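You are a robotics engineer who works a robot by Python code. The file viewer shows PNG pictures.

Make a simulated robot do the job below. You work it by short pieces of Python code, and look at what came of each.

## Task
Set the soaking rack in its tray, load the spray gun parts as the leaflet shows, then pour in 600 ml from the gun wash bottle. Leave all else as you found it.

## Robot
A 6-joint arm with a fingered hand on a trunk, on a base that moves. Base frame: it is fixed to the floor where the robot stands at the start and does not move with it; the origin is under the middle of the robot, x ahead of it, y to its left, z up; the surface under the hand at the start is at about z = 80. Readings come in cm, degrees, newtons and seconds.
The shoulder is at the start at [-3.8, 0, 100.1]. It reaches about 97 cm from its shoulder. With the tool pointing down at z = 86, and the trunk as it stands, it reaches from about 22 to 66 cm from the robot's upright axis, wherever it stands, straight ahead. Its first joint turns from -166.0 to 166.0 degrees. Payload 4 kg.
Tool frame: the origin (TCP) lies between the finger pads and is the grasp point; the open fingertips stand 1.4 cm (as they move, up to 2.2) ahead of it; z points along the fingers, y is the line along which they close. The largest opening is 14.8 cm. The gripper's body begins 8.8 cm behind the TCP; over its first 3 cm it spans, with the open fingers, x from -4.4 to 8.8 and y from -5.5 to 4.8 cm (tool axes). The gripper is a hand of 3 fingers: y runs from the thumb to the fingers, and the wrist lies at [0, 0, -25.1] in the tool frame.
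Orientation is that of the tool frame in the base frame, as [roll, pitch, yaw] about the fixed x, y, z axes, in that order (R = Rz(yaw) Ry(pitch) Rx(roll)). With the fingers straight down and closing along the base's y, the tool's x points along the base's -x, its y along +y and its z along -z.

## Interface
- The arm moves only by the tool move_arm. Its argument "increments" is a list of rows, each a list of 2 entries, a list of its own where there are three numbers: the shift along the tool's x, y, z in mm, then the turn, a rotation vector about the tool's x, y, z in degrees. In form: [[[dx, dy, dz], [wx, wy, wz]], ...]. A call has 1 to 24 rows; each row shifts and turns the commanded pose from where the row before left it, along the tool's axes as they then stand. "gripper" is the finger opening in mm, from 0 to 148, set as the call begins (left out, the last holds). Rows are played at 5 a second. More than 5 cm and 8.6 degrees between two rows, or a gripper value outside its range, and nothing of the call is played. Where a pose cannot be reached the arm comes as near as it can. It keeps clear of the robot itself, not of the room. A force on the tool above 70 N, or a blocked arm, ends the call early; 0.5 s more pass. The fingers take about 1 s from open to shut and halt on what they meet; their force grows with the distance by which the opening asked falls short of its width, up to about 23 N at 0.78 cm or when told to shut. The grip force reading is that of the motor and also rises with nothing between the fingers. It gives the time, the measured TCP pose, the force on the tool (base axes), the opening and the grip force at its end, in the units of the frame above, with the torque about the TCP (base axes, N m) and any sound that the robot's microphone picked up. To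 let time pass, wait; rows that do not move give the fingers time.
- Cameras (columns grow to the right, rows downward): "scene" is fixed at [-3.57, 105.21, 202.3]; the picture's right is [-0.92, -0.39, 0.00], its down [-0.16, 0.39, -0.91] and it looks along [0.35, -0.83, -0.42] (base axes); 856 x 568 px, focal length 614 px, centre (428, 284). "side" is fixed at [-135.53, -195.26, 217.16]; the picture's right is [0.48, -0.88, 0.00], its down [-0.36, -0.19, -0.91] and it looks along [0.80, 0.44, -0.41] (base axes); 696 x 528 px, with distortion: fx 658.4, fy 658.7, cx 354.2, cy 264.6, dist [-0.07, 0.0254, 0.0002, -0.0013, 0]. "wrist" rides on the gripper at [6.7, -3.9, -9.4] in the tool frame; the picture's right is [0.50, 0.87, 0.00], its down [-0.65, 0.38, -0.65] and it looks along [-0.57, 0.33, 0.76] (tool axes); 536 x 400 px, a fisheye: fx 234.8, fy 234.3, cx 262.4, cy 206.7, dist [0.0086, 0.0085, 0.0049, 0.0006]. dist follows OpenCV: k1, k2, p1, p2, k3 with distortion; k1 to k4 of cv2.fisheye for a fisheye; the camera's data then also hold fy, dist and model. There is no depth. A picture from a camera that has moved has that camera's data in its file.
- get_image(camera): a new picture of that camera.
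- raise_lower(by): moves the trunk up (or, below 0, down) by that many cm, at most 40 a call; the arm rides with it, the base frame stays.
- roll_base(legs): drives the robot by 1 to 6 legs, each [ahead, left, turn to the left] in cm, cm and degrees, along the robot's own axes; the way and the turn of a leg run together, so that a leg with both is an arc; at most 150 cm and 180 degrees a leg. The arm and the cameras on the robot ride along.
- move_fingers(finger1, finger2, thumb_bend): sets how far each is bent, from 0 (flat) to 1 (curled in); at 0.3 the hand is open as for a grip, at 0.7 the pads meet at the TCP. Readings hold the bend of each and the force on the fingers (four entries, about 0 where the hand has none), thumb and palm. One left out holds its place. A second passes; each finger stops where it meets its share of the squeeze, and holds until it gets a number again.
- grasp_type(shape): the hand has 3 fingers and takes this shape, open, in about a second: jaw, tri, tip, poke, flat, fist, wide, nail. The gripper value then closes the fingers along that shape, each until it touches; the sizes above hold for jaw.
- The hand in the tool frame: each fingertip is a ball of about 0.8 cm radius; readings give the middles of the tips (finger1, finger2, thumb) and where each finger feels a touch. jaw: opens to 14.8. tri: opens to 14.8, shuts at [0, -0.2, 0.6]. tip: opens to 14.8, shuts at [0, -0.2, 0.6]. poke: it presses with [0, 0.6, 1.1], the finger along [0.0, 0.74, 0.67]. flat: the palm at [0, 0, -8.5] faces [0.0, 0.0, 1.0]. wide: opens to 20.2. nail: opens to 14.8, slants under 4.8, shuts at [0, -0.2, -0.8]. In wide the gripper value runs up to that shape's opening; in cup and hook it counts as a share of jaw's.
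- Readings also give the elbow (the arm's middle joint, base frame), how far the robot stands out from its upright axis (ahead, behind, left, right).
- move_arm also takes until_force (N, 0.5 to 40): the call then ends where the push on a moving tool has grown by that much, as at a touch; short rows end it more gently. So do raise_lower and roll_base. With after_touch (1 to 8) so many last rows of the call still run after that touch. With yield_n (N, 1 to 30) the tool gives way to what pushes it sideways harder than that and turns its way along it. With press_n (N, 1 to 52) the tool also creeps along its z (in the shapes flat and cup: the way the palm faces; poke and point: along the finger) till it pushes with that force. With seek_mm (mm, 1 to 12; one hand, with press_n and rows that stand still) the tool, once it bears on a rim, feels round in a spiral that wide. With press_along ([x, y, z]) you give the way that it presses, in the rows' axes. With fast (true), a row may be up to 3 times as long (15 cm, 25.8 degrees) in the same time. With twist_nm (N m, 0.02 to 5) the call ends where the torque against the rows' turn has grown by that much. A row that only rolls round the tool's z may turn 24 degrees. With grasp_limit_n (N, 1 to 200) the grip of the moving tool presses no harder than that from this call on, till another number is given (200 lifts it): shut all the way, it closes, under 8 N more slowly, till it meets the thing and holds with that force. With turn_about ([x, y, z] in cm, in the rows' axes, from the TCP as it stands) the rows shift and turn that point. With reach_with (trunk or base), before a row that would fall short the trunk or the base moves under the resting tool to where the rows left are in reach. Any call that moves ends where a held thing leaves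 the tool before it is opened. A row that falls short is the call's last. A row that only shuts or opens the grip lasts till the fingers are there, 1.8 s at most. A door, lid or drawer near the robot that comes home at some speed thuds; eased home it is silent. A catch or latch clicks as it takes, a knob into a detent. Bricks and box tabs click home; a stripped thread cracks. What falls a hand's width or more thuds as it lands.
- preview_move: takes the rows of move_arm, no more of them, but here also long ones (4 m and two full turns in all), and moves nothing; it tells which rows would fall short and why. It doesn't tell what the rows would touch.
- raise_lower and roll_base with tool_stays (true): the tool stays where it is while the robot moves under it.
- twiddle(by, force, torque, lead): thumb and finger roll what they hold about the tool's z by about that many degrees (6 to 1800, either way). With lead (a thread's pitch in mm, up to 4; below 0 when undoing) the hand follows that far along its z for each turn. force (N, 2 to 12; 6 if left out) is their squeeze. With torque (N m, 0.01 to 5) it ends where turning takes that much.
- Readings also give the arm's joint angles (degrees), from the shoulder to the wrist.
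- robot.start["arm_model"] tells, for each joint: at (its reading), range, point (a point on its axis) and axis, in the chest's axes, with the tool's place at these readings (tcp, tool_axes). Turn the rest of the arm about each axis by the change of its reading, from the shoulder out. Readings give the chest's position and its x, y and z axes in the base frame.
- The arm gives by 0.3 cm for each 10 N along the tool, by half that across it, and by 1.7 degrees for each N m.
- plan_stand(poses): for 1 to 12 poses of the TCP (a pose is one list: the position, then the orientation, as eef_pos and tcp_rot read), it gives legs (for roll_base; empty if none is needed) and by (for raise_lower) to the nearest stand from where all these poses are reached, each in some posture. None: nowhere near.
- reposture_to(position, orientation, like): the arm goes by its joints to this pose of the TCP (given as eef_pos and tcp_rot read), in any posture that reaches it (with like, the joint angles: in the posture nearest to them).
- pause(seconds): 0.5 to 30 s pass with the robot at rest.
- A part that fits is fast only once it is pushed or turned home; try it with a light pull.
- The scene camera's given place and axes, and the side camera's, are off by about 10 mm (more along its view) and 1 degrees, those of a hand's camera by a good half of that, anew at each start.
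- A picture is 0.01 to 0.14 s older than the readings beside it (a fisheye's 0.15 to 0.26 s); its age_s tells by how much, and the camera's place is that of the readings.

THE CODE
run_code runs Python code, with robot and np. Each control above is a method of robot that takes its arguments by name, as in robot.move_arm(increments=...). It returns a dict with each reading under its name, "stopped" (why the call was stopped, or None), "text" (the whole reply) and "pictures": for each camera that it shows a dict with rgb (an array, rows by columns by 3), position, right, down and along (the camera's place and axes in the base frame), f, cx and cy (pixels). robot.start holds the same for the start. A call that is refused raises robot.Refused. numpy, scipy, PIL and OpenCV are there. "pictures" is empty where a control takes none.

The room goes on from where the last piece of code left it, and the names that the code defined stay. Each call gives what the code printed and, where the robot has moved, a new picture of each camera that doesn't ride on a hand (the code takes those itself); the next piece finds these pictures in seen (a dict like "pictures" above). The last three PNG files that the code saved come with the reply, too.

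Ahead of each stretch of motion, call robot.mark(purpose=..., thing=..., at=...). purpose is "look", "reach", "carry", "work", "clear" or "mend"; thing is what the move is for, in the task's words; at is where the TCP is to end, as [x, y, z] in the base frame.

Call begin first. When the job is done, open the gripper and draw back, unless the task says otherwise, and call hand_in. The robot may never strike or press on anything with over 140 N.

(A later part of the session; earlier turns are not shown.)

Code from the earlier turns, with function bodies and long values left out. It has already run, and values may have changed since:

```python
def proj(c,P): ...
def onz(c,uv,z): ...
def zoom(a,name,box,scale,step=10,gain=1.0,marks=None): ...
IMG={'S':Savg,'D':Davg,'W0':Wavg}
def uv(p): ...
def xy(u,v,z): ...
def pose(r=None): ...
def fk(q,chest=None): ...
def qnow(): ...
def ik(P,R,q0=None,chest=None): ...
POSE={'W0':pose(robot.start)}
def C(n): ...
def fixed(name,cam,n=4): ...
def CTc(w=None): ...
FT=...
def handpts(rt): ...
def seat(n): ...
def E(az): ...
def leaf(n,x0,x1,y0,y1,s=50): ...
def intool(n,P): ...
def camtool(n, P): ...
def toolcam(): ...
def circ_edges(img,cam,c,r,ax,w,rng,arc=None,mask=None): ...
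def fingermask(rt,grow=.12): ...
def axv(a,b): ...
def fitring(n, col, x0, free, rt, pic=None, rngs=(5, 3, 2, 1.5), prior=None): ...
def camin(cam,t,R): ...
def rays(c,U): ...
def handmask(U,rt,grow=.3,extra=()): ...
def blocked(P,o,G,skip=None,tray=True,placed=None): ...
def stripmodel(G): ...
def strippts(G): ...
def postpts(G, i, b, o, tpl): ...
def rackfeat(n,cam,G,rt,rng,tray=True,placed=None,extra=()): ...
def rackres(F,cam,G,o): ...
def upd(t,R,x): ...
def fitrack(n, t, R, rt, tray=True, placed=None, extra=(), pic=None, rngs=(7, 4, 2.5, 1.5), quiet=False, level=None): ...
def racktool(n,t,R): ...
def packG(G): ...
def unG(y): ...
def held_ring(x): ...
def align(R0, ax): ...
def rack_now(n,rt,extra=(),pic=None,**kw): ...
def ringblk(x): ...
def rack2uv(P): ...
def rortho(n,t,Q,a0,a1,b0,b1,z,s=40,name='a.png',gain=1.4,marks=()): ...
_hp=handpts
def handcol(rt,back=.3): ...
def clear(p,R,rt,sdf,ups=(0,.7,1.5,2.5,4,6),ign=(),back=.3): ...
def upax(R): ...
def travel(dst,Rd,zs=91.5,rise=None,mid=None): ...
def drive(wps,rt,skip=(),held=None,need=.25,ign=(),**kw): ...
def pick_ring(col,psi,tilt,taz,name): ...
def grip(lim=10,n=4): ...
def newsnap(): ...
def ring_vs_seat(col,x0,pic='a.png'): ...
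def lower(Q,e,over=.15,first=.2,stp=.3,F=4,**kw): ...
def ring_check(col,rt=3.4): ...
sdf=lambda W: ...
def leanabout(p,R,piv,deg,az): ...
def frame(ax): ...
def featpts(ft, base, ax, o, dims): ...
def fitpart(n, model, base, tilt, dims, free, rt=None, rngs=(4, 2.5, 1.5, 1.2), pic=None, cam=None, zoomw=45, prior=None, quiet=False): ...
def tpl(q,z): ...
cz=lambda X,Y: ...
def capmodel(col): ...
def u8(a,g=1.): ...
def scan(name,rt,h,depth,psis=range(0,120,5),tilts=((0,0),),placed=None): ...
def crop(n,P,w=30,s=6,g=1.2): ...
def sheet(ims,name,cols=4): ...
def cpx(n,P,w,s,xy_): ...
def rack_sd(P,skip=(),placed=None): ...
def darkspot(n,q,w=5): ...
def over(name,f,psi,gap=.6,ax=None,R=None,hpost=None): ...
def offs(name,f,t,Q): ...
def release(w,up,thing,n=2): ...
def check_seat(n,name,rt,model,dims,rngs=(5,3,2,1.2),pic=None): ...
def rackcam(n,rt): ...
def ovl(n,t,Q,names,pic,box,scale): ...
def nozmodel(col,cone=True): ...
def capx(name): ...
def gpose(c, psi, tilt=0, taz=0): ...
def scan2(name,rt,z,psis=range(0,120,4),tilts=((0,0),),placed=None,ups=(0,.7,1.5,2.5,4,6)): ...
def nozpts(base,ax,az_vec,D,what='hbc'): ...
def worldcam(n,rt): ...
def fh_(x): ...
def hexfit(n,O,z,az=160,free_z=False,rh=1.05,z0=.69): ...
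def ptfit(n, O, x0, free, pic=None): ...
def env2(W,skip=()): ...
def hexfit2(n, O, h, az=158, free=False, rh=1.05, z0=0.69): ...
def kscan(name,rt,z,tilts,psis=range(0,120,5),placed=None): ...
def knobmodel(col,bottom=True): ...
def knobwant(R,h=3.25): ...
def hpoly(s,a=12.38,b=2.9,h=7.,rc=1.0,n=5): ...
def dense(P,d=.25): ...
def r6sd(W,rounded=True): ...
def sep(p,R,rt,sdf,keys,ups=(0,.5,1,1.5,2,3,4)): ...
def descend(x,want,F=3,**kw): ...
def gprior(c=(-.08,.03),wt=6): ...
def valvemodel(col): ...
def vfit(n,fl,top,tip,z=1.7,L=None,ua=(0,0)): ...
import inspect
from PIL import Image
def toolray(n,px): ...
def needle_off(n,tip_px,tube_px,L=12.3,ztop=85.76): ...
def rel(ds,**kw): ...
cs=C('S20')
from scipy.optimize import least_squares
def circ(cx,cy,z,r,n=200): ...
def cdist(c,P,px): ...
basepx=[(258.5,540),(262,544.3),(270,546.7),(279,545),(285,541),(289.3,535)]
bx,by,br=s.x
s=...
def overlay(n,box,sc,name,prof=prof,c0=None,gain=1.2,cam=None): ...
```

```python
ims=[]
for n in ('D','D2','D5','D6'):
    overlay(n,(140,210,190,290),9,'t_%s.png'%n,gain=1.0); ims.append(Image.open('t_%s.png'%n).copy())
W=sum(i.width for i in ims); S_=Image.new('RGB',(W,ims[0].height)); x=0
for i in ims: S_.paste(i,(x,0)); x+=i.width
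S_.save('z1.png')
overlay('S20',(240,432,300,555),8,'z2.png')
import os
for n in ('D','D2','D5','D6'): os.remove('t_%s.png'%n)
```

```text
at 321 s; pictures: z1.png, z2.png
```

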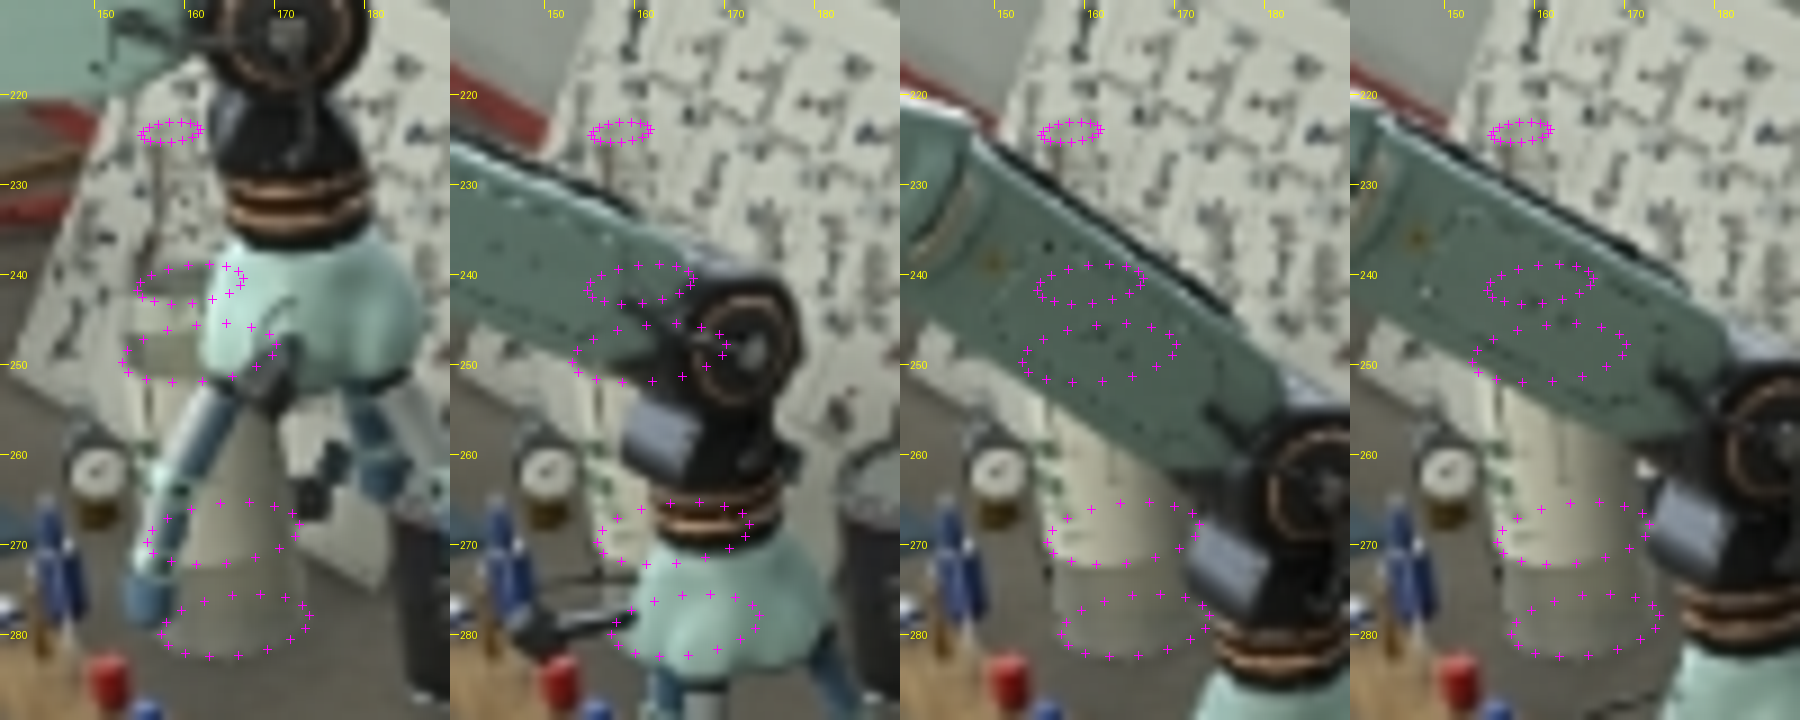

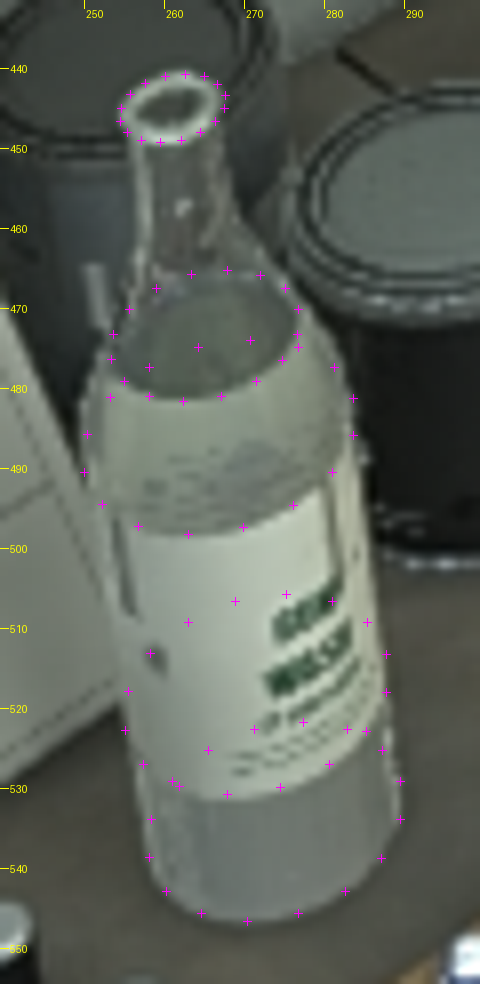

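```python
import types
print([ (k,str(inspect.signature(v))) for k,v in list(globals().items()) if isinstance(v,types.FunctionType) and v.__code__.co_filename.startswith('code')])
print(robot.start['arm_model'])
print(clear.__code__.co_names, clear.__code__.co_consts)
```

```text
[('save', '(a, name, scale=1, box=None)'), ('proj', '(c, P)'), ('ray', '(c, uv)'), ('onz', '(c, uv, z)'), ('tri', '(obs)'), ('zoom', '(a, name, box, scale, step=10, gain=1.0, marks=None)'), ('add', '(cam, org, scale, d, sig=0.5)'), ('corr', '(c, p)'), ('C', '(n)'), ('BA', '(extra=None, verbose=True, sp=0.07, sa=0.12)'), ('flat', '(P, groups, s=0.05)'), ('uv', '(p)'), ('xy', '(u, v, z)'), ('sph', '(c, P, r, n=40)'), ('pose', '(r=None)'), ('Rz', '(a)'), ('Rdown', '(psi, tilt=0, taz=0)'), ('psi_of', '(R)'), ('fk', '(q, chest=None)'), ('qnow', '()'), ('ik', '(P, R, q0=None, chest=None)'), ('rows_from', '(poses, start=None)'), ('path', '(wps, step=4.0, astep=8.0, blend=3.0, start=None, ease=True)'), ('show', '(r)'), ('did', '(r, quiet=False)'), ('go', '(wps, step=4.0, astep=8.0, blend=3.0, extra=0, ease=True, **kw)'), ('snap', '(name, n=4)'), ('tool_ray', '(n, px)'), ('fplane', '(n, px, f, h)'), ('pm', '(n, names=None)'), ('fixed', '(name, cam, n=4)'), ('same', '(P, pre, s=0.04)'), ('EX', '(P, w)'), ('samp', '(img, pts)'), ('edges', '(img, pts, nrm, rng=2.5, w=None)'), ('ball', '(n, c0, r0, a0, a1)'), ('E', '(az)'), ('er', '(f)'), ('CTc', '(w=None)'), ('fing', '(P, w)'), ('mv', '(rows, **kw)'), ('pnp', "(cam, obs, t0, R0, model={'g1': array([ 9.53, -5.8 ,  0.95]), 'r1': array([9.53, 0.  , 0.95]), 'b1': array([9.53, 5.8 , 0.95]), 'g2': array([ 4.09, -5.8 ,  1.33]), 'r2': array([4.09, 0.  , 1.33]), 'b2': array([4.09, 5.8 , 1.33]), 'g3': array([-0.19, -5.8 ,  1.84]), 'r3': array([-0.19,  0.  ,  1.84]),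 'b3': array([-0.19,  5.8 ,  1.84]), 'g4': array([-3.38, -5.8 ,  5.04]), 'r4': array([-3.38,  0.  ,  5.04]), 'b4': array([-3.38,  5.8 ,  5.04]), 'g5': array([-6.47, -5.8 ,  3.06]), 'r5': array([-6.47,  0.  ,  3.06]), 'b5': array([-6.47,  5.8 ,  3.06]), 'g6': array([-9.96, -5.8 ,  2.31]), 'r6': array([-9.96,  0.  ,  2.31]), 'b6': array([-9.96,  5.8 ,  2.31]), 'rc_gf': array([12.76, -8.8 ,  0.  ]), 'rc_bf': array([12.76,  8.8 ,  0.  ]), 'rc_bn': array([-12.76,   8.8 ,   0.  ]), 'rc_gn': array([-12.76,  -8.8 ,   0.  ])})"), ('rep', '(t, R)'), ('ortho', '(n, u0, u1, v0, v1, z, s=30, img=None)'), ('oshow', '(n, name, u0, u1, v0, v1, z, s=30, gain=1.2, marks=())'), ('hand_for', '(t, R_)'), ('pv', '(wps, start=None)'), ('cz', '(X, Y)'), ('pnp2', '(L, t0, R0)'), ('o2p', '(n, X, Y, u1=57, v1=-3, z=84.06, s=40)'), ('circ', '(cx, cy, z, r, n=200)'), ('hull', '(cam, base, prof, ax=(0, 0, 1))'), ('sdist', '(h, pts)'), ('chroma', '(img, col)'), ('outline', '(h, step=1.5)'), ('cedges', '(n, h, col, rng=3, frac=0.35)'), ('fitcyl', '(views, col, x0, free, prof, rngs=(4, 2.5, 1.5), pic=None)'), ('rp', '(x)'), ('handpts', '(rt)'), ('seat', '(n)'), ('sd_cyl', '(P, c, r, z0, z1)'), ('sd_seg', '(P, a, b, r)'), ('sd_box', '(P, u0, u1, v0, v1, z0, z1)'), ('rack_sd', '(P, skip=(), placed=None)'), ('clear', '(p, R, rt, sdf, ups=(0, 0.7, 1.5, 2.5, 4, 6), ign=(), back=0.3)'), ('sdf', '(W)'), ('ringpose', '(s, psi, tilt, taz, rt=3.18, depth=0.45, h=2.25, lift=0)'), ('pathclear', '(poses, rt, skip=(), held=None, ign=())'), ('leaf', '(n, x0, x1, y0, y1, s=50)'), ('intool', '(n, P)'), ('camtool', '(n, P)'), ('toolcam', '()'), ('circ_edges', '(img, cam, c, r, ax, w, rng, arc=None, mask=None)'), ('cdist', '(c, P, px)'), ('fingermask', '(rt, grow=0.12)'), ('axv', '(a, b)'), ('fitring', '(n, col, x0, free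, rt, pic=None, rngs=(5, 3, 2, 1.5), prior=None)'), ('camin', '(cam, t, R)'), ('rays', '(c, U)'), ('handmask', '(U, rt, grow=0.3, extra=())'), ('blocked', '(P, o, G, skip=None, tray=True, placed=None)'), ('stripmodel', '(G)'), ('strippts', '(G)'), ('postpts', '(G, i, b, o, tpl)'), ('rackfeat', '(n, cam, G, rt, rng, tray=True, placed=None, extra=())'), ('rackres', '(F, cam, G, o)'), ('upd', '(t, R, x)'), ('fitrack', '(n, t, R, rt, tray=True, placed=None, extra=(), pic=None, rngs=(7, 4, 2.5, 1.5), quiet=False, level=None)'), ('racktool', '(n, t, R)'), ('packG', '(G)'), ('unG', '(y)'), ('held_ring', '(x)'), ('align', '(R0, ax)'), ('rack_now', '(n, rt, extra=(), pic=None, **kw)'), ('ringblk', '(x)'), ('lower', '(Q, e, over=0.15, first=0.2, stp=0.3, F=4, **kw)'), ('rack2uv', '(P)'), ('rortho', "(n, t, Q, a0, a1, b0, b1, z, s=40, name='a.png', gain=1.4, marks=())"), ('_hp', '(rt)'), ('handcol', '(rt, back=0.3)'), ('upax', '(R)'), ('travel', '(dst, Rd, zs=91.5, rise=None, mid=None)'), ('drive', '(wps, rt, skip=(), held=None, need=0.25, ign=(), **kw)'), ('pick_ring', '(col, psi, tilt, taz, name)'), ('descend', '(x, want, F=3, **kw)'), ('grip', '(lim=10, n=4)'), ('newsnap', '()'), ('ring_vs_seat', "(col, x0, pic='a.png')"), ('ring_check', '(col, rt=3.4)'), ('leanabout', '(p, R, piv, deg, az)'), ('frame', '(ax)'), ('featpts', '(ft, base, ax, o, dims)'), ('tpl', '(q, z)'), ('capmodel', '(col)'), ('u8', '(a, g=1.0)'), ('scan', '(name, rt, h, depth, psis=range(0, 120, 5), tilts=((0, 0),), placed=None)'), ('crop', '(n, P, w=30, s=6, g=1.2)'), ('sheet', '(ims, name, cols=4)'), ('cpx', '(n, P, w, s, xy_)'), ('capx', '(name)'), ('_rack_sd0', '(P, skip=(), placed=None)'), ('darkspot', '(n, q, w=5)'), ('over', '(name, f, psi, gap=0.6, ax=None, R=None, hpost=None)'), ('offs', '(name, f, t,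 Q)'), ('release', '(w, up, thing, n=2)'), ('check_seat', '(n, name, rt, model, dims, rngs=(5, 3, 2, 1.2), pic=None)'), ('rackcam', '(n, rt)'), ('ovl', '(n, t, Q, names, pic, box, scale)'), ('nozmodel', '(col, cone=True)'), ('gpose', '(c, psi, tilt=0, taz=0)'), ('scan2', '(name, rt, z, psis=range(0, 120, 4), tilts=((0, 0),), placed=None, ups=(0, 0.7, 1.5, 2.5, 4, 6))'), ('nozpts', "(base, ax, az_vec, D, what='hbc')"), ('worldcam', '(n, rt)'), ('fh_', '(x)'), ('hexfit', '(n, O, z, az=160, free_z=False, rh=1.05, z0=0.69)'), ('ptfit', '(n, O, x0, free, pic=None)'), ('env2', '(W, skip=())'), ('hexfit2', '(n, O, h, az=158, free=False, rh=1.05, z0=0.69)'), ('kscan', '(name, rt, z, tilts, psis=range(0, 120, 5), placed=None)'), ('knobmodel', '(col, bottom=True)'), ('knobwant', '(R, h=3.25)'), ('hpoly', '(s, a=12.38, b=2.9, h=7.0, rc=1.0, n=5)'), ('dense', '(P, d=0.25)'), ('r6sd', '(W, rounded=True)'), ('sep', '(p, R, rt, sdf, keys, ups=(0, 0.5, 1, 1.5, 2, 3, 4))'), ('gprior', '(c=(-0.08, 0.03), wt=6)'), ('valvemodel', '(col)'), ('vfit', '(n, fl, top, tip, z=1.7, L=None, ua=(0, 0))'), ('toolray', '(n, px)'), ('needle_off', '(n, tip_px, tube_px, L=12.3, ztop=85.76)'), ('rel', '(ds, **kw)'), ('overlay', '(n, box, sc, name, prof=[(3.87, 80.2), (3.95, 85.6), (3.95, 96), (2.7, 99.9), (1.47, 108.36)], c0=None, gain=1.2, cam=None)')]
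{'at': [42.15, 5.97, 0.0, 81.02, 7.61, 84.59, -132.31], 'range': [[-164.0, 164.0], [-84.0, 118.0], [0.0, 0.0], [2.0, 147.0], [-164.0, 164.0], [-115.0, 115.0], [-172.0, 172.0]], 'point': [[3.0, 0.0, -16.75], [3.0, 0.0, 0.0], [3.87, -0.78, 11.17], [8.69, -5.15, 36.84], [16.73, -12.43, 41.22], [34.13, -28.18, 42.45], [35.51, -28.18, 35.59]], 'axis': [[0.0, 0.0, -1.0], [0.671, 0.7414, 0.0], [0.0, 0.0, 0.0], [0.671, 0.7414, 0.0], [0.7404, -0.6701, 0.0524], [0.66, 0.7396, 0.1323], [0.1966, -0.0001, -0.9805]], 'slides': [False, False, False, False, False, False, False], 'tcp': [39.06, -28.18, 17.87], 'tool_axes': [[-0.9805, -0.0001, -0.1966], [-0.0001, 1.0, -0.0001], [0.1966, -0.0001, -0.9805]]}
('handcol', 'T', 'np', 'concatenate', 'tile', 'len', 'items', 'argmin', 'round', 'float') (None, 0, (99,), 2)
at 321 s; pictures: none, as the robot has not moved
```

```python
for rt in (2.0,4.5,6.3,8.2):
    h=handpts(rt); print(rt,type(h))
    try:
        for a in h: 
            print('  ',np.round(a,2) if not isinstance(a,tuple) else [np.round(b,2) if not isinstance(b,str) else b for b in a])
    except Exception as e: print(e,h)
    if rt==2.0 and len(h)>30: break
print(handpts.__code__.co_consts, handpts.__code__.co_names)
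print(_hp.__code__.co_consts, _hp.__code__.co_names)
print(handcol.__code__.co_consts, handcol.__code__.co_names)
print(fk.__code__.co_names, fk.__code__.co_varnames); print(fk(qnow()))
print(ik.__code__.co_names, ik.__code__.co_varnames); print(ik(*pose()))
```

```text
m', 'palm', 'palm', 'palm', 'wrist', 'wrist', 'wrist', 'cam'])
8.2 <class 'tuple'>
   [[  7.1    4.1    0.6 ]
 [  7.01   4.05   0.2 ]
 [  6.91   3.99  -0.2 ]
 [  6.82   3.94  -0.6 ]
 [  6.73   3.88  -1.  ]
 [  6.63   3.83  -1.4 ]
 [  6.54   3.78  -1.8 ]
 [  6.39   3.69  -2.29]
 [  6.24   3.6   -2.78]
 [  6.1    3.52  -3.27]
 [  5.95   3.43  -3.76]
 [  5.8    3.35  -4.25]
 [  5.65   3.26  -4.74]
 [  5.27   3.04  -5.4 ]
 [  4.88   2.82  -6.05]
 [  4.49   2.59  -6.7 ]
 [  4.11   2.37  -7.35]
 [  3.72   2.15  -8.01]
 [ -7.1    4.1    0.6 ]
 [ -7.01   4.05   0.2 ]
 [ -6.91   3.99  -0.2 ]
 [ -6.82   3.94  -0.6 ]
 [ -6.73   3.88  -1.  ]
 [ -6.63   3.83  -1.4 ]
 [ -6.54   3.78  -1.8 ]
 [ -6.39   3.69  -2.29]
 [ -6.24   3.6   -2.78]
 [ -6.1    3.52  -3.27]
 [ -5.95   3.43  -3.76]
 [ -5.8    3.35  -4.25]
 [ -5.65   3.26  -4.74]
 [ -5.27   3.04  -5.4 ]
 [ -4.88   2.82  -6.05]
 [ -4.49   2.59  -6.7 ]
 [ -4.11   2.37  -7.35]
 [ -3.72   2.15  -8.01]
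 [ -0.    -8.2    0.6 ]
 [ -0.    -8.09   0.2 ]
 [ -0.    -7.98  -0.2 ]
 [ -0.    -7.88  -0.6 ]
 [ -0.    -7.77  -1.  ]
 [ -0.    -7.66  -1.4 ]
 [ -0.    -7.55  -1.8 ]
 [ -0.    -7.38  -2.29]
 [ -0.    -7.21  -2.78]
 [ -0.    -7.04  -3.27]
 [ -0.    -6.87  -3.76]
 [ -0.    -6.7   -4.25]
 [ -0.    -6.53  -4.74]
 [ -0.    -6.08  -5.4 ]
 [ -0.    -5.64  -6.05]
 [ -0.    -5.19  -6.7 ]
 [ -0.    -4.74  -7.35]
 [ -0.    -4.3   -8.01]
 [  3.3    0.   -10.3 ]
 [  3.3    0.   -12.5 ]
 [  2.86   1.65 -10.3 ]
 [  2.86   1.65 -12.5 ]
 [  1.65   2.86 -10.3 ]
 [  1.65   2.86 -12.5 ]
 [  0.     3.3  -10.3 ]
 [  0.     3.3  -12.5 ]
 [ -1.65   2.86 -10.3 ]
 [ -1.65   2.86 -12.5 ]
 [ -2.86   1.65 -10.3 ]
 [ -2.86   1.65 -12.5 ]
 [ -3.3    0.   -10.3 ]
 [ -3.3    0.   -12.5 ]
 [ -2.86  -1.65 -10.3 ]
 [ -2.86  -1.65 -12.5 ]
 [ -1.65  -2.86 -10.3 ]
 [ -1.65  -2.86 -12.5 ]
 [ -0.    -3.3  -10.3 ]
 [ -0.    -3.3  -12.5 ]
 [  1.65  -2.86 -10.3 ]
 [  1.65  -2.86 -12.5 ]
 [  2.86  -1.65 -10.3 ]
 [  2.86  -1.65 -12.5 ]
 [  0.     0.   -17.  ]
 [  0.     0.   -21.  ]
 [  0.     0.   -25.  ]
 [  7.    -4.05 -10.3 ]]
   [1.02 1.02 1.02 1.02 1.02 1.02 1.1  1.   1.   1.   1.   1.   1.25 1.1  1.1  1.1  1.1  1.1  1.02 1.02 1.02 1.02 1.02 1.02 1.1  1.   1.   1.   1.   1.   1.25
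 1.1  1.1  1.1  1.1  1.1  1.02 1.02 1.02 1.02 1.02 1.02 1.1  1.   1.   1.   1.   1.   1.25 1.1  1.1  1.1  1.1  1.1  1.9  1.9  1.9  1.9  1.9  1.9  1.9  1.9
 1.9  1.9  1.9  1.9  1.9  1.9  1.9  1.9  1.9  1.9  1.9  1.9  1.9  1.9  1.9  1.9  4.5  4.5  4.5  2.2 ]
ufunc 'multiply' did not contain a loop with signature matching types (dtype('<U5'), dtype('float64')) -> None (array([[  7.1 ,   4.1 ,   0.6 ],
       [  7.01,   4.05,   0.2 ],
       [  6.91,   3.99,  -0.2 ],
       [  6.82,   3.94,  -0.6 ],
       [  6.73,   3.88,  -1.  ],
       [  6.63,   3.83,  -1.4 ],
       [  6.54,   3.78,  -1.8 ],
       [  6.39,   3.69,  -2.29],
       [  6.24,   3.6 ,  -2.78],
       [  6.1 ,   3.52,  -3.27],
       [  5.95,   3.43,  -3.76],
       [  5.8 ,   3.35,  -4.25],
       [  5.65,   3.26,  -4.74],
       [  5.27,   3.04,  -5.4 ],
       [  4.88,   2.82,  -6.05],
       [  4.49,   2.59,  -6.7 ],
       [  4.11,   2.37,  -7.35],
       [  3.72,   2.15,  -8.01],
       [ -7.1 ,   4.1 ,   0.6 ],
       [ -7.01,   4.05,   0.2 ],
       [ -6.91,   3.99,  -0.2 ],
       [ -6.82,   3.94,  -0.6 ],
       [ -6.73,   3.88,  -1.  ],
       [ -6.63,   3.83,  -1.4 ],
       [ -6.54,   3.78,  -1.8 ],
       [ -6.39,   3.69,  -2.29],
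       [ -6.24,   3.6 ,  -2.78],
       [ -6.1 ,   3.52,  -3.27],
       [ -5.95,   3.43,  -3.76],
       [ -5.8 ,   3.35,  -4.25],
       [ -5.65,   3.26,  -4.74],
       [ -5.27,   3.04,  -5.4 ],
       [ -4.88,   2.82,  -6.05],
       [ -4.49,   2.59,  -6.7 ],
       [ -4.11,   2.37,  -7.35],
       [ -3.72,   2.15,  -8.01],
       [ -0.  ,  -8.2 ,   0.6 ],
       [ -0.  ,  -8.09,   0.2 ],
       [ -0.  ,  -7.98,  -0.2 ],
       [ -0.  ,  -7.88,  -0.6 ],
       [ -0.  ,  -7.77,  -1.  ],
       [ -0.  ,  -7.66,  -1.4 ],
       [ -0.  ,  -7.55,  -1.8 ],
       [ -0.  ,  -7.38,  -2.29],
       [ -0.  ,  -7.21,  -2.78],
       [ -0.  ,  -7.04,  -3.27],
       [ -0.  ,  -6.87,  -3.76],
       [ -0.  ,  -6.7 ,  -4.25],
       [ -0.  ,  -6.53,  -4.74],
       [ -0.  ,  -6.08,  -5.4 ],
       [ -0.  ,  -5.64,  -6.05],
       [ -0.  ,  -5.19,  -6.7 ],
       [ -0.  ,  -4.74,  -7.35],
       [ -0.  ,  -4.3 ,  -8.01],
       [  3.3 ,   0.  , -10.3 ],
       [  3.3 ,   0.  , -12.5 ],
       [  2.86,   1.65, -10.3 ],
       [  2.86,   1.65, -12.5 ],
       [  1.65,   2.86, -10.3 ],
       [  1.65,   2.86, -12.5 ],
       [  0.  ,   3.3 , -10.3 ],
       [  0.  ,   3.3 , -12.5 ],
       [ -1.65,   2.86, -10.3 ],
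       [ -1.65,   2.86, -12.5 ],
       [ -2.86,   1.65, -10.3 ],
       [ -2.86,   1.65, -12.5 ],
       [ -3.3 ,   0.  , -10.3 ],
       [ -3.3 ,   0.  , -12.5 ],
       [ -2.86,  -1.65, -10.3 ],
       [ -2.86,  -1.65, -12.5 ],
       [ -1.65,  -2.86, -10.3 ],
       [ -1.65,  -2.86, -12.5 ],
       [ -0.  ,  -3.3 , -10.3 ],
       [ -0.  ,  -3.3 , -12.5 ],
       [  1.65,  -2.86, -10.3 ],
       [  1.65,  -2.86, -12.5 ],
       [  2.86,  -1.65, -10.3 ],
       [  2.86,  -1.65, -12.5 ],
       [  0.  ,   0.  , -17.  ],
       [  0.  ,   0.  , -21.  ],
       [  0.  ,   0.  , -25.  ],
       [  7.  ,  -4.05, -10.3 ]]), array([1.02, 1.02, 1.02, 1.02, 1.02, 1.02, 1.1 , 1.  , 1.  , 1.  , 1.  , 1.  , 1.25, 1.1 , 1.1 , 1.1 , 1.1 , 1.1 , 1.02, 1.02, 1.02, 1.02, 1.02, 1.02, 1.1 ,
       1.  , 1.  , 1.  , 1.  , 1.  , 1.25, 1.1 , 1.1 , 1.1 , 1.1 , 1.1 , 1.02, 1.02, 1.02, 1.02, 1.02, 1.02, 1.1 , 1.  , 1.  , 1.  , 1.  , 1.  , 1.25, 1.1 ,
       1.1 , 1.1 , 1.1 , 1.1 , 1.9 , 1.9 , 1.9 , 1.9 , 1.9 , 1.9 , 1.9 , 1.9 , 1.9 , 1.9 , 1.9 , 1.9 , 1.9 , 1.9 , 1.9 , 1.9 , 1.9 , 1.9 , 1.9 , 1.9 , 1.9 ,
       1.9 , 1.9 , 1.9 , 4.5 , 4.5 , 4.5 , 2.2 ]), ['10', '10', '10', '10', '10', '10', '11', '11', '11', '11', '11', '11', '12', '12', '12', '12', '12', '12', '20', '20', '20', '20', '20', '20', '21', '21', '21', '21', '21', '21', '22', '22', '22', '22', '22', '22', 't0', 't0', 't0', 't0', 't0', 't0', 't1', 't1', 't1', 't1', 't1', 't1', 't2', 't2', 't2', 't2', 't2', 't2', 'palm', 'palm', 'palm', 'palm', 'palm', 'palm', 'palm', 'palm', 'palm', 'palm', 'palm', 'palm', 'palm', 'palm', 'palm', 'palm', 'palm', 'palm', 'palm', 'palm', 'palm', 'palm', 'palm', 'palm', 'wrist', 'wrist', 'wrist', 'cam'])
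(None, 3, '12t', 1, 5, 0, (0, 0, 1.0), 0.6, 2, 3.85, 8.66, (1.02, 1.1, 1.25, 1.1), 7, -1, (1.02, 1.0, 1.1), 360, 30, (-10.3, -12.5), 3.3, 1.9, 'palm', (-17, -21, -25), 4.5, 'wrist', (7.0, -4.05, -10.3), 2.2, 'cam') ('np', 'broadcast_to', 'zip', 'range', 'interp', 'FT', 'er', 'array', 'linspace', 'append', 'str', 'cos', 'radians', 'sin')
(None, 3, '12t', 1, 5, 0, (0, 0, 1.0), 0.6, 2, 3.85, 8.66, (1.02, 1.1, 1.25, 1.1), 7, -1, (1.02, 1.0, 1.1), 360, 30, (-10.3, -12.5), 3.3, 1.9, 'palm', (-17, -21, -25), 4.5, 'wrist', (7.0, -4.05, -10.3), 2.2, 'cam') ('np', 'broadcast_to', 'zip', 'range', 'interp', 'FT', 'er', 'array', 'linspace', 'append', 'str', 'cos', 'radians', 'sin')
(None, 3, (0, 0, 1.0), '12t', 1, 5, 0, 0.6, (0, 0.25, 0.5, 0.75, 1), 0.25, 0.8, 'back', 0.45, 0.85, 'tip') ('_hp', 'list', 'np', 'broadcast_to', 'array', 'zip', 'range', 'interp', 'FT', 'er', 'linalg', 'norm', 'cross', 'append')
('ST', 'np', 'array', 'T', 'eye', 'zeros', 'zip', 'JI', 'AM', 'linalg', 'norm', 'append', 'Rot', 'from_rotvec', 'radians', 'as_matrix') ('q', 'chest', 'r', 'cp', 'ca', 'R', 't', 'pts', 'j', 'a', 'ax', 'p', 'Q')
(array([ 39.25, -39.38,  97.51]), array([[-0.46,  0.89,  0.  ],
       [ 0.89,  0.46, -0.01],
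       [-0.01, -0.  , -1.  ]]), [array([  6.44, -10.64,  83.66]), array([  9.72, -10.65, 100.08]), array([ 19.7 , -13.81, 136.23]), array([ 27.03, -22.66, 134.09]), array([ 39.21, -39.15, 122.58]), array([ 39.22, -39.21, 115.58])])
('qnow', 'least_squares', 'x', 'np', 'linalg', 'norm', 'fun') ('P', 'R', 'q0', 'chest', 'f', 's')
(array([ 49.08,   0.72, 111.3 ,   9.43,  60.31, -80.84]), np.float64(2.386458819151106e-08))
at 321 s; pictures: none, as the robot has not moved
```

```python
print(np.round(np.array(FT),2))
def fchain(rt):
    P,rad,nm=handpts(rt); i=[k for k,n_ in enumerate(nm) if n_[0]=='t']
    return np.c_[-P[i,1],P[i,2]], rad[i]-0.2
for rt in (4.5,5.5,6.3,7.2,8.2):
    ch,rad=fchain(rt); print(rt,np.round(ch[[0,6,12,17]],2).tolist())
Rb=3.92
for zc in (0.6,0,-0.5,-1,-1.5,-2,-3,-4):
    for rt in np.arange(8.2,4,-.02):
        ch,rad=fchain(rt)
        # lowest bottle centre y allowed by thumb, highest by fingers
        def lim(y,z,r): 
            h=(Rb+r)**2-(z-zc)**2; return np.where(h>0,np.sqrt(np.maximum(h,0)),-9)
        lo=(-ch[:,0]+lim(0,ch[:,1],rad)); hi=(ch[:,0]*.5-lim(0,ch[:,1],rad))
        if lo.max()>=hi.min():
            a=lo.argmax(); b=hi.argmin()
            print('zc',zc,'rt',round(rt,2),'y',round(lo.max(),2),'thumb contact z',np.round(ch[a],2),'finger',np.round(ch[b],2),'x=+-',round(ch[b,0]*.866,2)); break
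```

```text
[[ 0.9   2.5  -1.15  4.35 -3.8 ]
 [ 1.5   2.9  -1.3   4.7  -3.95]
 [ 2.55  3.65 -1.45  5.2  -4.2 ]
 [ 4.    4.76 -1.75  5.9  -4.6 ]
 [ 8.35  7.65 -1.8   6.55 -4.75]]
4.5 [[4.5, 0.6], [5.09, -1.76], [5.97, -4.62], [4.2, -7.99]]
5.5 [[5.5, 0.6], [5.76, -1.77], [6.12, -4.65], [4.23, -7.99]]
6.3 [[6.3, 0.6], [6.29, -1.78], [6.24, -4.68], [4.25, -8.0]]
7.2 [[7.2, 0.6], [6.89, -1.79], [6.38, -4.71], [4.27, -8.0]]
8.2 [[8.2, 0.6], [7.55, -1.8], [6.53, -4.74], [4.3, -8.01]]
zc 0.6 rt 6.3 y -1.56 thumb contact z [6.3 0.6] finger [6.3 0.6] x=+- 5.46
zc 0 rt 6.32 y -1.58 thumb contact z [ 6.31 -0.19] finger [ 6.31 -0.19] x=+- 5.47
zc -0.5 rt 6.32 y -1.57 thumb contact z [ 6.31 -0.59] finger [ 6.31 -0.59] x=+- 5.47
zc -1 rt 6.38 y -1.58 thumb contact z [ 6.34 -1.78] finger [ 6.34 -1.78] x=+- 5.49
zc -1.5 rt 6.48 y -1.6 thumb contact z [ 6.41 -1.78] finger [ 6.41 -1.78] x=+- 5.55
zc -2 rt 6.48 y -1.59 thumb contact z [ 6.41 -1.78] finger [ 6.41 -1.78] x=+- 5.55
zc -3 rt 6.34 y -1.57 thumb contact z [ 6.28 -3.23] finger [ 6.28 -3.23] x=+- 5.44
zc -4 rt 8.2 y -1.2 thumb contact z [ 5.19 -6.7 ] finger [ 6.53 -4.74] x=+- 5.65
at 321 s; pictures: none, as the robot has not moved
```

```python
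Z=lambda X,Y:(215+X/6-.5,415+Y/6-.5)
def pr(nm,P): print(nm,np.round(uv(np.array(P).ravel()),2))
def topz(base,px,c=cs):
    s=least_squares(lambda z:(proj(c,np.r_[base[:2],z[0]])[0]-np.array(px)),[base[2]+2]); return round(s.x[0],2),np.round(s.fun,1)
for nm,b,t_ in (('needle',(667,728),(651,530)),('redknob',(742,664),(740,620)),('bluevalve',(818,615),(817,583)),('nozzle',(887,556),(886,540)),('brass',(586,785),(577,688)),('nozzle2',(504,845),(502,812))):
    B=np.array(onz(cs,Z(*b),83.4)).ravel(); pr(nm,B); print('   top',topz(B,Z(*t_)))
for nm,b,z in (('blk far right',(893,512),83.4),('blk near right',(958,568),83.4),('blk far left',(433,853),83.4),('blk near right bottom',(958,612),80.1),('sm far right',(1000,653),82.1),('sm near right',(1062,710),82.1),('sm far left',(741,857),82.1),('own blk far left',(790,257),83.4),('own blk near left',(848,292),83.4),('black knob',(155,855),80.1),('leaf2',(238,630),80.1),('leaf2b',(0,795),80.1)):
    pr(nm,onz(cs,Z(*b),z))
pr('leaf2 corner',onz(C('W56'),(449.5,259.5),80.1)); pr('leaf2 corner',onz(C('W102'),(444.3,259.5),80.1))
toppx=[Z(360,272),Z(400,333),Z(470,346),Z(560,318),Z(606,245),Z(570,180),Z(510,163),Z(420,182)]
botpx=[Z(430,515),Z(490,528),Z(560,510),Z(605,475),Z(621,430)]
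s=least_squares(lambda x:np.r_[cdist(cs,circ(x[0],x[1],x[3],x[2],1500),toppx),cdist(cs,circ(x[0],x[1],80.2,x[2],1500),botpx)],[76.9,2.3,5.5,92]); print('can1',s.x,uv(np.r_[s.x[:2],80]),np.round(s.fun,1))
can=s.x
overlay('W113',(400,20,536,170),6,'z1.png',prof=[(can[2],80.2),(can[2],can[3])],c0=can[:2])
```

```text
needle [50.74 35.11 83.4 ]
   top (np.float64(94.09), array([-0.4,  0. ]))
redknob [51.04 30.94 83.4 ]
   top (np.float64(85.85), array([-0.3,  0. ]))
bluevalve [50.71 27.11 83.4 ]
   top (np.float64(85.2), array([-0.2,  0. ]))
nozzle [51.   22.99 83.4 ]
   top (np.float64(84.31), array([ 0., -0.]))
brass [50.9  39.07 83.4 ]
   top (np.float64(88.68), array([-0.3,  0. ]))
nozzle2 [50.96 43.   83.4 ]
   top (np.float64(85.19), array([-0.3,  0. ]))
blk far right [52.67 21.13 83.4 ]
blk near right [48.29 21.4  83.4 ]
blk far left [52.68 45.09 83.4 ]
blk near right bottom [48.91 20.98 80.1 ]
sm far right [44.57 22.55 82.1 ]
sm near right [40.55 22.88 82.1 ]
sm far left [44.66 36.46 82.1 ]
own blk far left [68.1  13.66 83.4 ]
own blk near left [64.32 13.39 83.4 ]
black knob [63.28 51.19 80.1 ]
leaf2 [70.75 42.45 80.1 ]
leaf2b [70.45 53.83 80.1 ]
leaf2 corner [70.81 40.98 80.1 ]
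leaf2 corner [70.5  52.07 80.1 ]
can1 [76.85  1.7   5.57 90.82] [71.64 27.88 80.  ] [1.1 0.3 0.8 0.8 0.7 0.2 0.8 0.8 0.5 0.3 0.3 0.1 1. ]
at 321 s; pictures: z1.png
```

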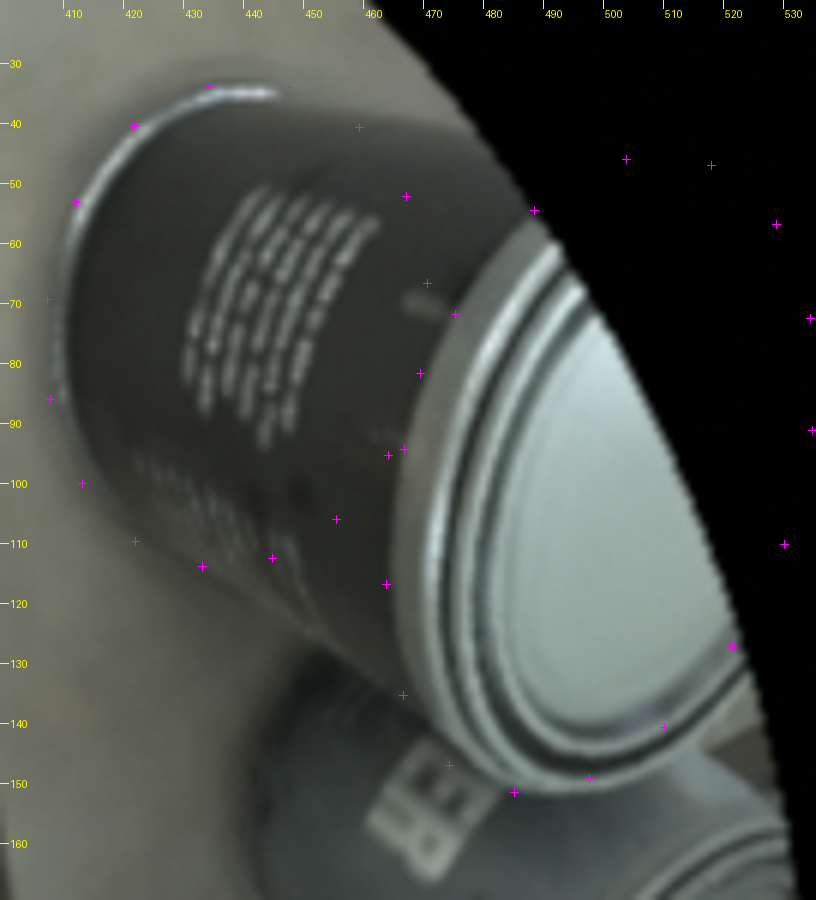

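```python
from scipy.spatial.transform import Rotation as Rot
BOT=np.array([bx,by])
PROF=np.array([(0,3.87),(0.5,3.93),(16.3,3.95),(18,3.55),(19.7,2.8),(21.5,1.9),(23,1.4),(27,1.35),(28.2,1.47)])
def UV(P): 
    P=np.atleast_2d(P); a=np.radians(-20); return np.c_[P[:,0]*np.cos(a)+P[:,1]*np.sin(a),-P[:,0]*np.sin(a)+P[:,1]*np.cos(a),P[:,2]]
def _cyl(Q,u,v,r,z1):
    a=np.hypot(Q[:,0]-u,Q[:,1]-v)-r; b=Q[:,2]-z1
    return np.hypot(np.maximum(a,0),np.maximum(b,0))+np.minimum(np.maximum(a,b),0)
def _box(Q,u0,u1,v0,v1,z1):
    d=np.c_[np.maximum(u0-Q[:,0],Q[:,0]-u1),np.maximum(v0-Q[:,1],Q[:,1]-v1),Q[:,2]-z1]
    return np.linalg.norm(np.maximum(d,0),axis=1)+np.minimum(d.max(1),0)
def _leaf(Q,u0,v0,v1):
    s=(Q[:,0]-u0)*.5+(Q[:,2]-80.1)*.866; n=-(Q[:,0]-u0)*.866+(Q[:,2]-80.1)*.5
    d=np.c_[np.maximum(v0-Q[:,1],Q[:,1]-v1),n,s-30.5]
    return np.linalg.norm(np.maximum(d,0),axis=1)+np.minimum(d.max(1),0)
def _seg(Q,a,b,r):
    a=np.array(a,float);b=np.array(b,float); t=np.clip((Q-a)@(b-a)/((b-a)@(b-a)),0,1); return np.linalg.norm(Q-a-t[:,None]*(b-a),axis=1)-r
def world_sd(P,bottle=True):
    Q=UV(P); D={}
    D['bench']=_box(Q,31.3,92,-52,200,80.1)
    D['can1']=_cyl(Q,71.6,27.9,5.7,91.6); D['can2']=_cyl(Q,84.5,31.4,6,93)
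    D['leaf1']=_leaf(Q,71.3,-39.6,2.6); D['leaf2']=_leaf(Q,70.7,41,84)
    D['block']=_box(Q,64.1,68.8,-20.8,13.7,83.4); D['dblock']=_box(Q,48.5,53,21,45.2,83.4); D['sblock']=_box(Q,40.5,44.7,22.5,36.6,84.8)
    D['dneedle']=_cyl(Q,50.8,35.1,.75,94.3); D['dknob']=_cyl(Q,51,31,1.05,86.1); D['dvalve']=_cyl(Q,50.8,27.1,.7,85.4); D['dnoz']=_cyl(Q,51,23,1,85); D['dbrass']=_cyl(Q,50.9,39.1,.6,88.8); D['dnoz2']=_cyl(Q,51,43,1.1,85.4)
    D['knobs']=_box(Q,55,65,48,54,85)
    D['tray']=_box(Q,34.8,54.4,-33.8,-6.2,84.4); D['parts']=_box(Q,37.5,51.6,-31.5,-19,85.9)
    for v in (-7.8,-32.5): D['handle%d'%v]=_box(Q,41.4,47.8,v-.4,v+.4,88.1)
    D['needles']=np.min([_cyl(Q,u,-23.6,.8,95) for u in (38.7,44.6,50.5)],axis=0)
    if bottle:
        rr=np.hypot(P[:,0]-BOT[0],P[:,1]-BOT[1]); h=P[:,2]-80.15
        hs=np.linspace(0,28.2,60); rs=np.interp(hs,PROF[:,0],PROF[:,1])
        D['bottle']=np.min(np.hypot(np.maximum(rr[:,None]-rs,0),h[:,None]-hs),axis=1)
    return D
def hclear(p,R,rt,bottle=True,held=None,ign=()):
    P,rad,nm=handpts(rt); nm=list(nm)
    if held is not None:
        P=np.vstack([P,held]); rad=np.r_[rad,np.zeros(len(held))]; nm+=['held']*len(held)
    D=world_sd(p+P@R.T,bottle); out=[]
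    for k,d in D.items():
        if k in ign: continue
        d=d-rad; i=d.argmin(); out.append((round(float(d[i]),2),k,nm[i]))
    return sorted(out)
def Rside(azu,pitch):
    a=np.radians(azu-20); f=np.array([np.cos(a),np.sin(a),0]); up=np.array([0,0,1.]); ph=np.radians(pitch)
    z=f*np.cos(ph)-up*np.sin(ph); x=f*np.sin(ph)+up*np.cos(ph); return np.c_[x,np.cross(z,x),z]
CT=np.array([0,-1.65,-1.5])
def gr(azu,pitch,zg=90.0):
    R=Rside(azu,pitch); return np.r_[BOT,zg]-R@CT,R
for pitch in (6,12,16):
  for az in (48,52,56,60,64):
    p,R=gr(az,pitch); q,e=ik(p,R)
    print(pitch,az,hclear(p,R,8.2,bottle=False)[:4],hclear(p,R,8.2,ign=[k for k in world_sd(p[None]) if k!='bottle']),np.round(q),round(e,3))
```

```text
6 48 [(1.09, 'dneedle', 'palm'), (1.53, 'dknob', 'wrist'), (1.6, 'bench', '20'), (2.14, 'dvalve', 'wrist')] [(0.34, 'bottle', '11')] [-20.  36. 111. 171.  61. -90.] 0.0
6 52 [(1.6, 'bench', '20'), (1.68, 'dneedle', 'palm'), (2.04, 'dknob', 'wrist'), (2.33, 'dvalve', 'wrist')] [(0.34, 'bottle', '11')] [-18.  36. 110. 164.  61. -87.] 0.0
6 56 [(1.6, 'bench', '20'), (2.35, 'dneedle', 'palm'), (2.39, 'leaf2', '20'), (2.48, 'can1', 'palm')] [(0.34, 'bottle', '11')] [-16.  37. 108. 157.  61. -84.] 0.0
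6 60 [(1.6, 'bench', '20'), (1.83, 'can1', 'palm'), (2.15, 'leaf2', '20'), (3.07, 'dneedle', 'palm')] [(0.34, 'bottle', '11')] [-14.  37. 107. 150.  61. -80.] 0.0
6 64 [(1.2, 'can1', 'palm'), (1.6, 'bench', '20'), (1.97, 'leaf2', '20'), (3.64, 'dnoz', 'wrist')] [(0.34, 'bottle', '11')] [-13.  38. 105. 144.  61. -77.] 0.0
12 48 [(1.2, 'dneedle', 'palm'), (1.5, 'bench', '20'), (3.04, 'dknob', 'wrist'), (3.56, 'knobs', 't0')] [(0.12, 'bottle', '12')] [-20.  33. 111. 171.  52. -90.] 0.0
12 52 [(1.5, 'bench', '20'), (1.76, 'dneedle', 'palm'), (3.13, 'can1', 'palm'), (3.3, 'leaf2', '20')] [(0.12, 'bottle', '12')] [-18.  33. 110. 163.  52. -86.] 0.0
12 56 [(1.5, 'bench', '20'), (2.41, 'dneedle', 'palm'), (2.46, 'can1', 'palm'), (2.97, 'leaf2', '20')] [(0.12, 'bottle', '12')] [-16.  34. 108. 156.  52. -82.] 0.0
12 60 [(1.5, 'bench', '20'), (1.82, 'can1', 'palm'), (2.66, 'leaf2', '20'), (3.1, 'dneedle', 'palm')] [(0.12, 'bottle', '12')] [-15.  34. 107. 148.  52. -78.] 0.0
12 64 [(1.21, 'can1', 'palm'), (1.5, 'bench', '20'), (2.39, 'leaf2', '20'), (3.79, 'knobs', 't0')] [(0.12, 'bottle', '12')] [-13.  35. 105. 141.  53. -74.] 0.0
16 48 [(1.29, 'dneedle', 'wrist'), (1.47, 'bench', '20'), (3.42, 'knobs', 't0'), (3.69, 'can1', '21')] [(-0.04, 'bottle', '12')] [-20.  32. 110. 170.  46. -89.] 0.0
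16 52 [(1.47, 'bench', '20'), (1.85, 'dneedle', 'palm'), (3.15, 'can1', 'palm'), (3.44, 'knobs', 't0')] [(-0.04, 'bottle', '12')] [-18.  32. 109. 162.  46. -85.] 0.0
16 56 [(1.47, 'bench', '20'), (2.47, 'dneedle', 'palm'), (2.51, 'can1', 'palm'), (3.39, 'leaf2', '20')] [(-0.04, 'bottle', '12')] [-17.  32. 108. 154.  46. -81.] 0.0
16 60 [(1.47, 'bench', '20'), (1.89, 'can1', 'palm'), (3.06, 'leaf2', '20'), (3.14, 'dneedle', 'palm')] [(-0.04, 'bottle', '12')] [-15.  33. 106. 147.  46. -76.] 0.0
16 64 [(1.31, 'can1', 'palm'), (1.47, 'bench', '20'), (2.75, 'leaf2', '20'), (3.67, 'knobs', 't0')] [(-0.04, 'bottle', '12')] [-13.  33. 105. 139.  47. -72.] 0.0
at 321 s; pictures: none, as the robot has not moved
```

```python
PH=8; AZ=56; ZG=90.0
pG,RG=gr(AZ,PH,ZG)
AT=RG.T@np.array([0,0,1.])            # bottle axis in tool
BT=CT-AT*(ZG-80.15)                   # bottle base centre in tool
qG,e=ik(pG,RG,q0=np.array([-16,36,108,-24,-58,98.])); print(np.round(qG,1),e)
def bpts(BT,AT):
    e1=np.array([0,1.,0]); e1=e1-AT*(e1@AT); e1/=np.linalg.norm(e1); e2=np.cross(AT,e1); L=[]
    for h in np.r_[0:28.3:1.41]:
        r=np.interp(h,PROF[:,0],PROF[:,1])
        for a in np.radians(np.arange(0,360,20)): L.append(BT+AT*h+r*(np.cos(a)*e1+np.sin(a)*e2))
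    return np.array(L)
HB=bpts(BT,AT)
def pourpose(lip,daz,th,roll=0,BT=None,AT_=None):
    # daz: pour direction (azimuth from u), th: tilt, roll: hand raised about bottle axis
    BT=globals()['BT'] if BT is None else BT; A=AT if AT_ is None else AT_
    a=np.radians(daz-20); d=np.array([np.cos(a),np.sin(a),0]); up=np.array([0,0,1.]); t=np.radians(th)
    ax=d*np.sin(t)+up*np.cos(t); dn=d*np.cos(t)-up*np.sin(t); k=np.cross(ax,dn)
    e1=np.array([0,1.,0]); e1=e1-A*(e1@A); e1/=np.linalg.norm(e1); e2=np.cross(A,e1)
    ro=np.radians(roll); y=dn*np.cos(ro)-k*np.sin(ro); z=np.cross(ax,y)
    R=np.c_[ax,y,z]@np.c_[A,e1,e2].T
    mouth=np.array(lip)-1.3*dn
    return mouth-R@(BT+A*28.2),R
# liquid model
def vol(th,wall=0.22,head=0.0,floor=0.4):
    hs=np.arange(floor,28.2,0.05)+.025; r=np.interp(hs,PROF[:,0],PROF[:,1])-wall; rl=1.35-wall
    t=np.radians(th); 
    # height of point = h cos t - s sin t ; lip at h=28.2,s=rl
    s0=(hs*np.cos(t)-(28.2*np.cos(t)-rl*np.sin(t)+head))/np.sin(t)
    x=np.clip(s0/r,-1,1); A=r*r*(np.arccos(x)-x*np.sqrt(1-x*x)); return A.sum()*.05
hs=np.arange(.4,19.75,.05); print('V0',(np.pi*(np.interp(hs,PROF[:,0],PROF[:,1])-.22)**2).sum()*.05)
print([(t,round(vol(t))) for t in (50,55,60,65,70,75,80,83,86,88,90,91,92,93,95)])
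for daz in (-90,-105,-120,-135):
    for roll in (0,20):
        q0=np.array([-20,10,125,60,-70,90.]); out=[]
        for th,z in ((0,112),(55,100.3),(75,92.5),(92,89)):
            p,R=pourpose(xy(46,-12.5,z),daz,th,roll)
            if th==0: p=p+np.array(xy(14*np.cos(np.radians(daz+180)),14*np.sin(np.radians(daz+180)),0))
            q,e=ik(p,R,q0=q0); q0=q
            print(daz,roll,th,np.round(uv(p),1),np.round(q),round(e,2),hclear(p,R,6.4,False,HB)[:2])
```

```text
[-16.2  35.7 108.5 -23.4 -57.8  96.7] 8.961836178943798e-08
V0 806.3148996227596
[(50, 857), (55, 856), (60, 854), (65, 852), (70, 840), (75, 797), (80, 691), (83, 572), (86, 435), (88, 342), (90, 252), (91, 209), (92, 168), (93, 129), (95, 64)]
Traceback (most recent call last):
  File "code198", line 39, in <module>
    print(daz,roll,th,np.round(uv(p),1),np.round(q),round(e,2),hclear(p,R,6.4,False,HB)[:2])
                                                               ~~~~~~^^^^^^^^^^^^^^^^^^
  File "code197", line 35, in hclear
    P,rad,nm=handpts(rt); nm=list(nm)
             ~~~~~~~^^^^
  File "code34", line 8, in handpts
    j=[np.interp(r_,FT[:,0],FT[:,k]) for k in range(1,5)];e=er(f);Z=np.array([0,0,1.])
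                                                            ~~^^^
  File "code15", line 23, in er
    def er(f): return np.array([np.cos(np.radians(AZ[f])),np.sin(np.radians(AZ[f])),0])
                                                  ~~^^^
TypeError: 'int' object is not subscriptable
at 321 s; pictures: none, as the robot has not moved
```

```python
new={'AZ','PH','ZG','CT','Z','BT','AT','HB','BOT','PROF','UV','circ','cdist','can','prof','S','H','T','A','B','W','S_','RT','NB','NR','NG','cs','cd','gr','vol','bpts','hs','rel','f','ax','s','c','d','o','e','n','p','R','r','x'}
def allnames(co):
    s=set(co.co_names)
    for k in co.co_consts:
        if isinstance(k,types.CodeType): s|=allnames(k)
    return s
for k,v in list(globals().items()):
    if isinstance(v,types.FunctionType) and v.__code__.co_filename.startswith('code') and int(v.__code__.co_filename[4:])<160:
        x_=allnames(v.__code__)&(new-{'T','x'})
        if x_: print(k,v.__code__.co_filename,x_)
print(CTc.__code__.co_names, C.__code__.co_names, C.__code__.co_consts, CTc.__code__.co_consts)
print(robot.start['pictures']['wrist'].keys() if 'wrist' in robot.start['pictures'] else robot.start['pictures'].keys())
```

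```text
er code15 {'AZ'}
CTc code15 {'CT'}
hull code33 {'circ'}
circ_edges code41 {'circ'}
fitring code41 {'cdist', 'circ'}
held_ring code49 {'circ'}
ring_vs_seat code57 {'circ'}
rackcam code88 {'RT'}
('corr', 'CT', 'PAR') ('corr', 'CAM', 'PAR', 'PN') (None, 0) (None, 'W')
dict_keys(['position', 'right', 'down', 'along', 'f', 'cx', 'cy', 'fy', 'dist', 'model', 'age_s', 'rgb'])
at 321 s; pictures: none, as the robot has not moved
```

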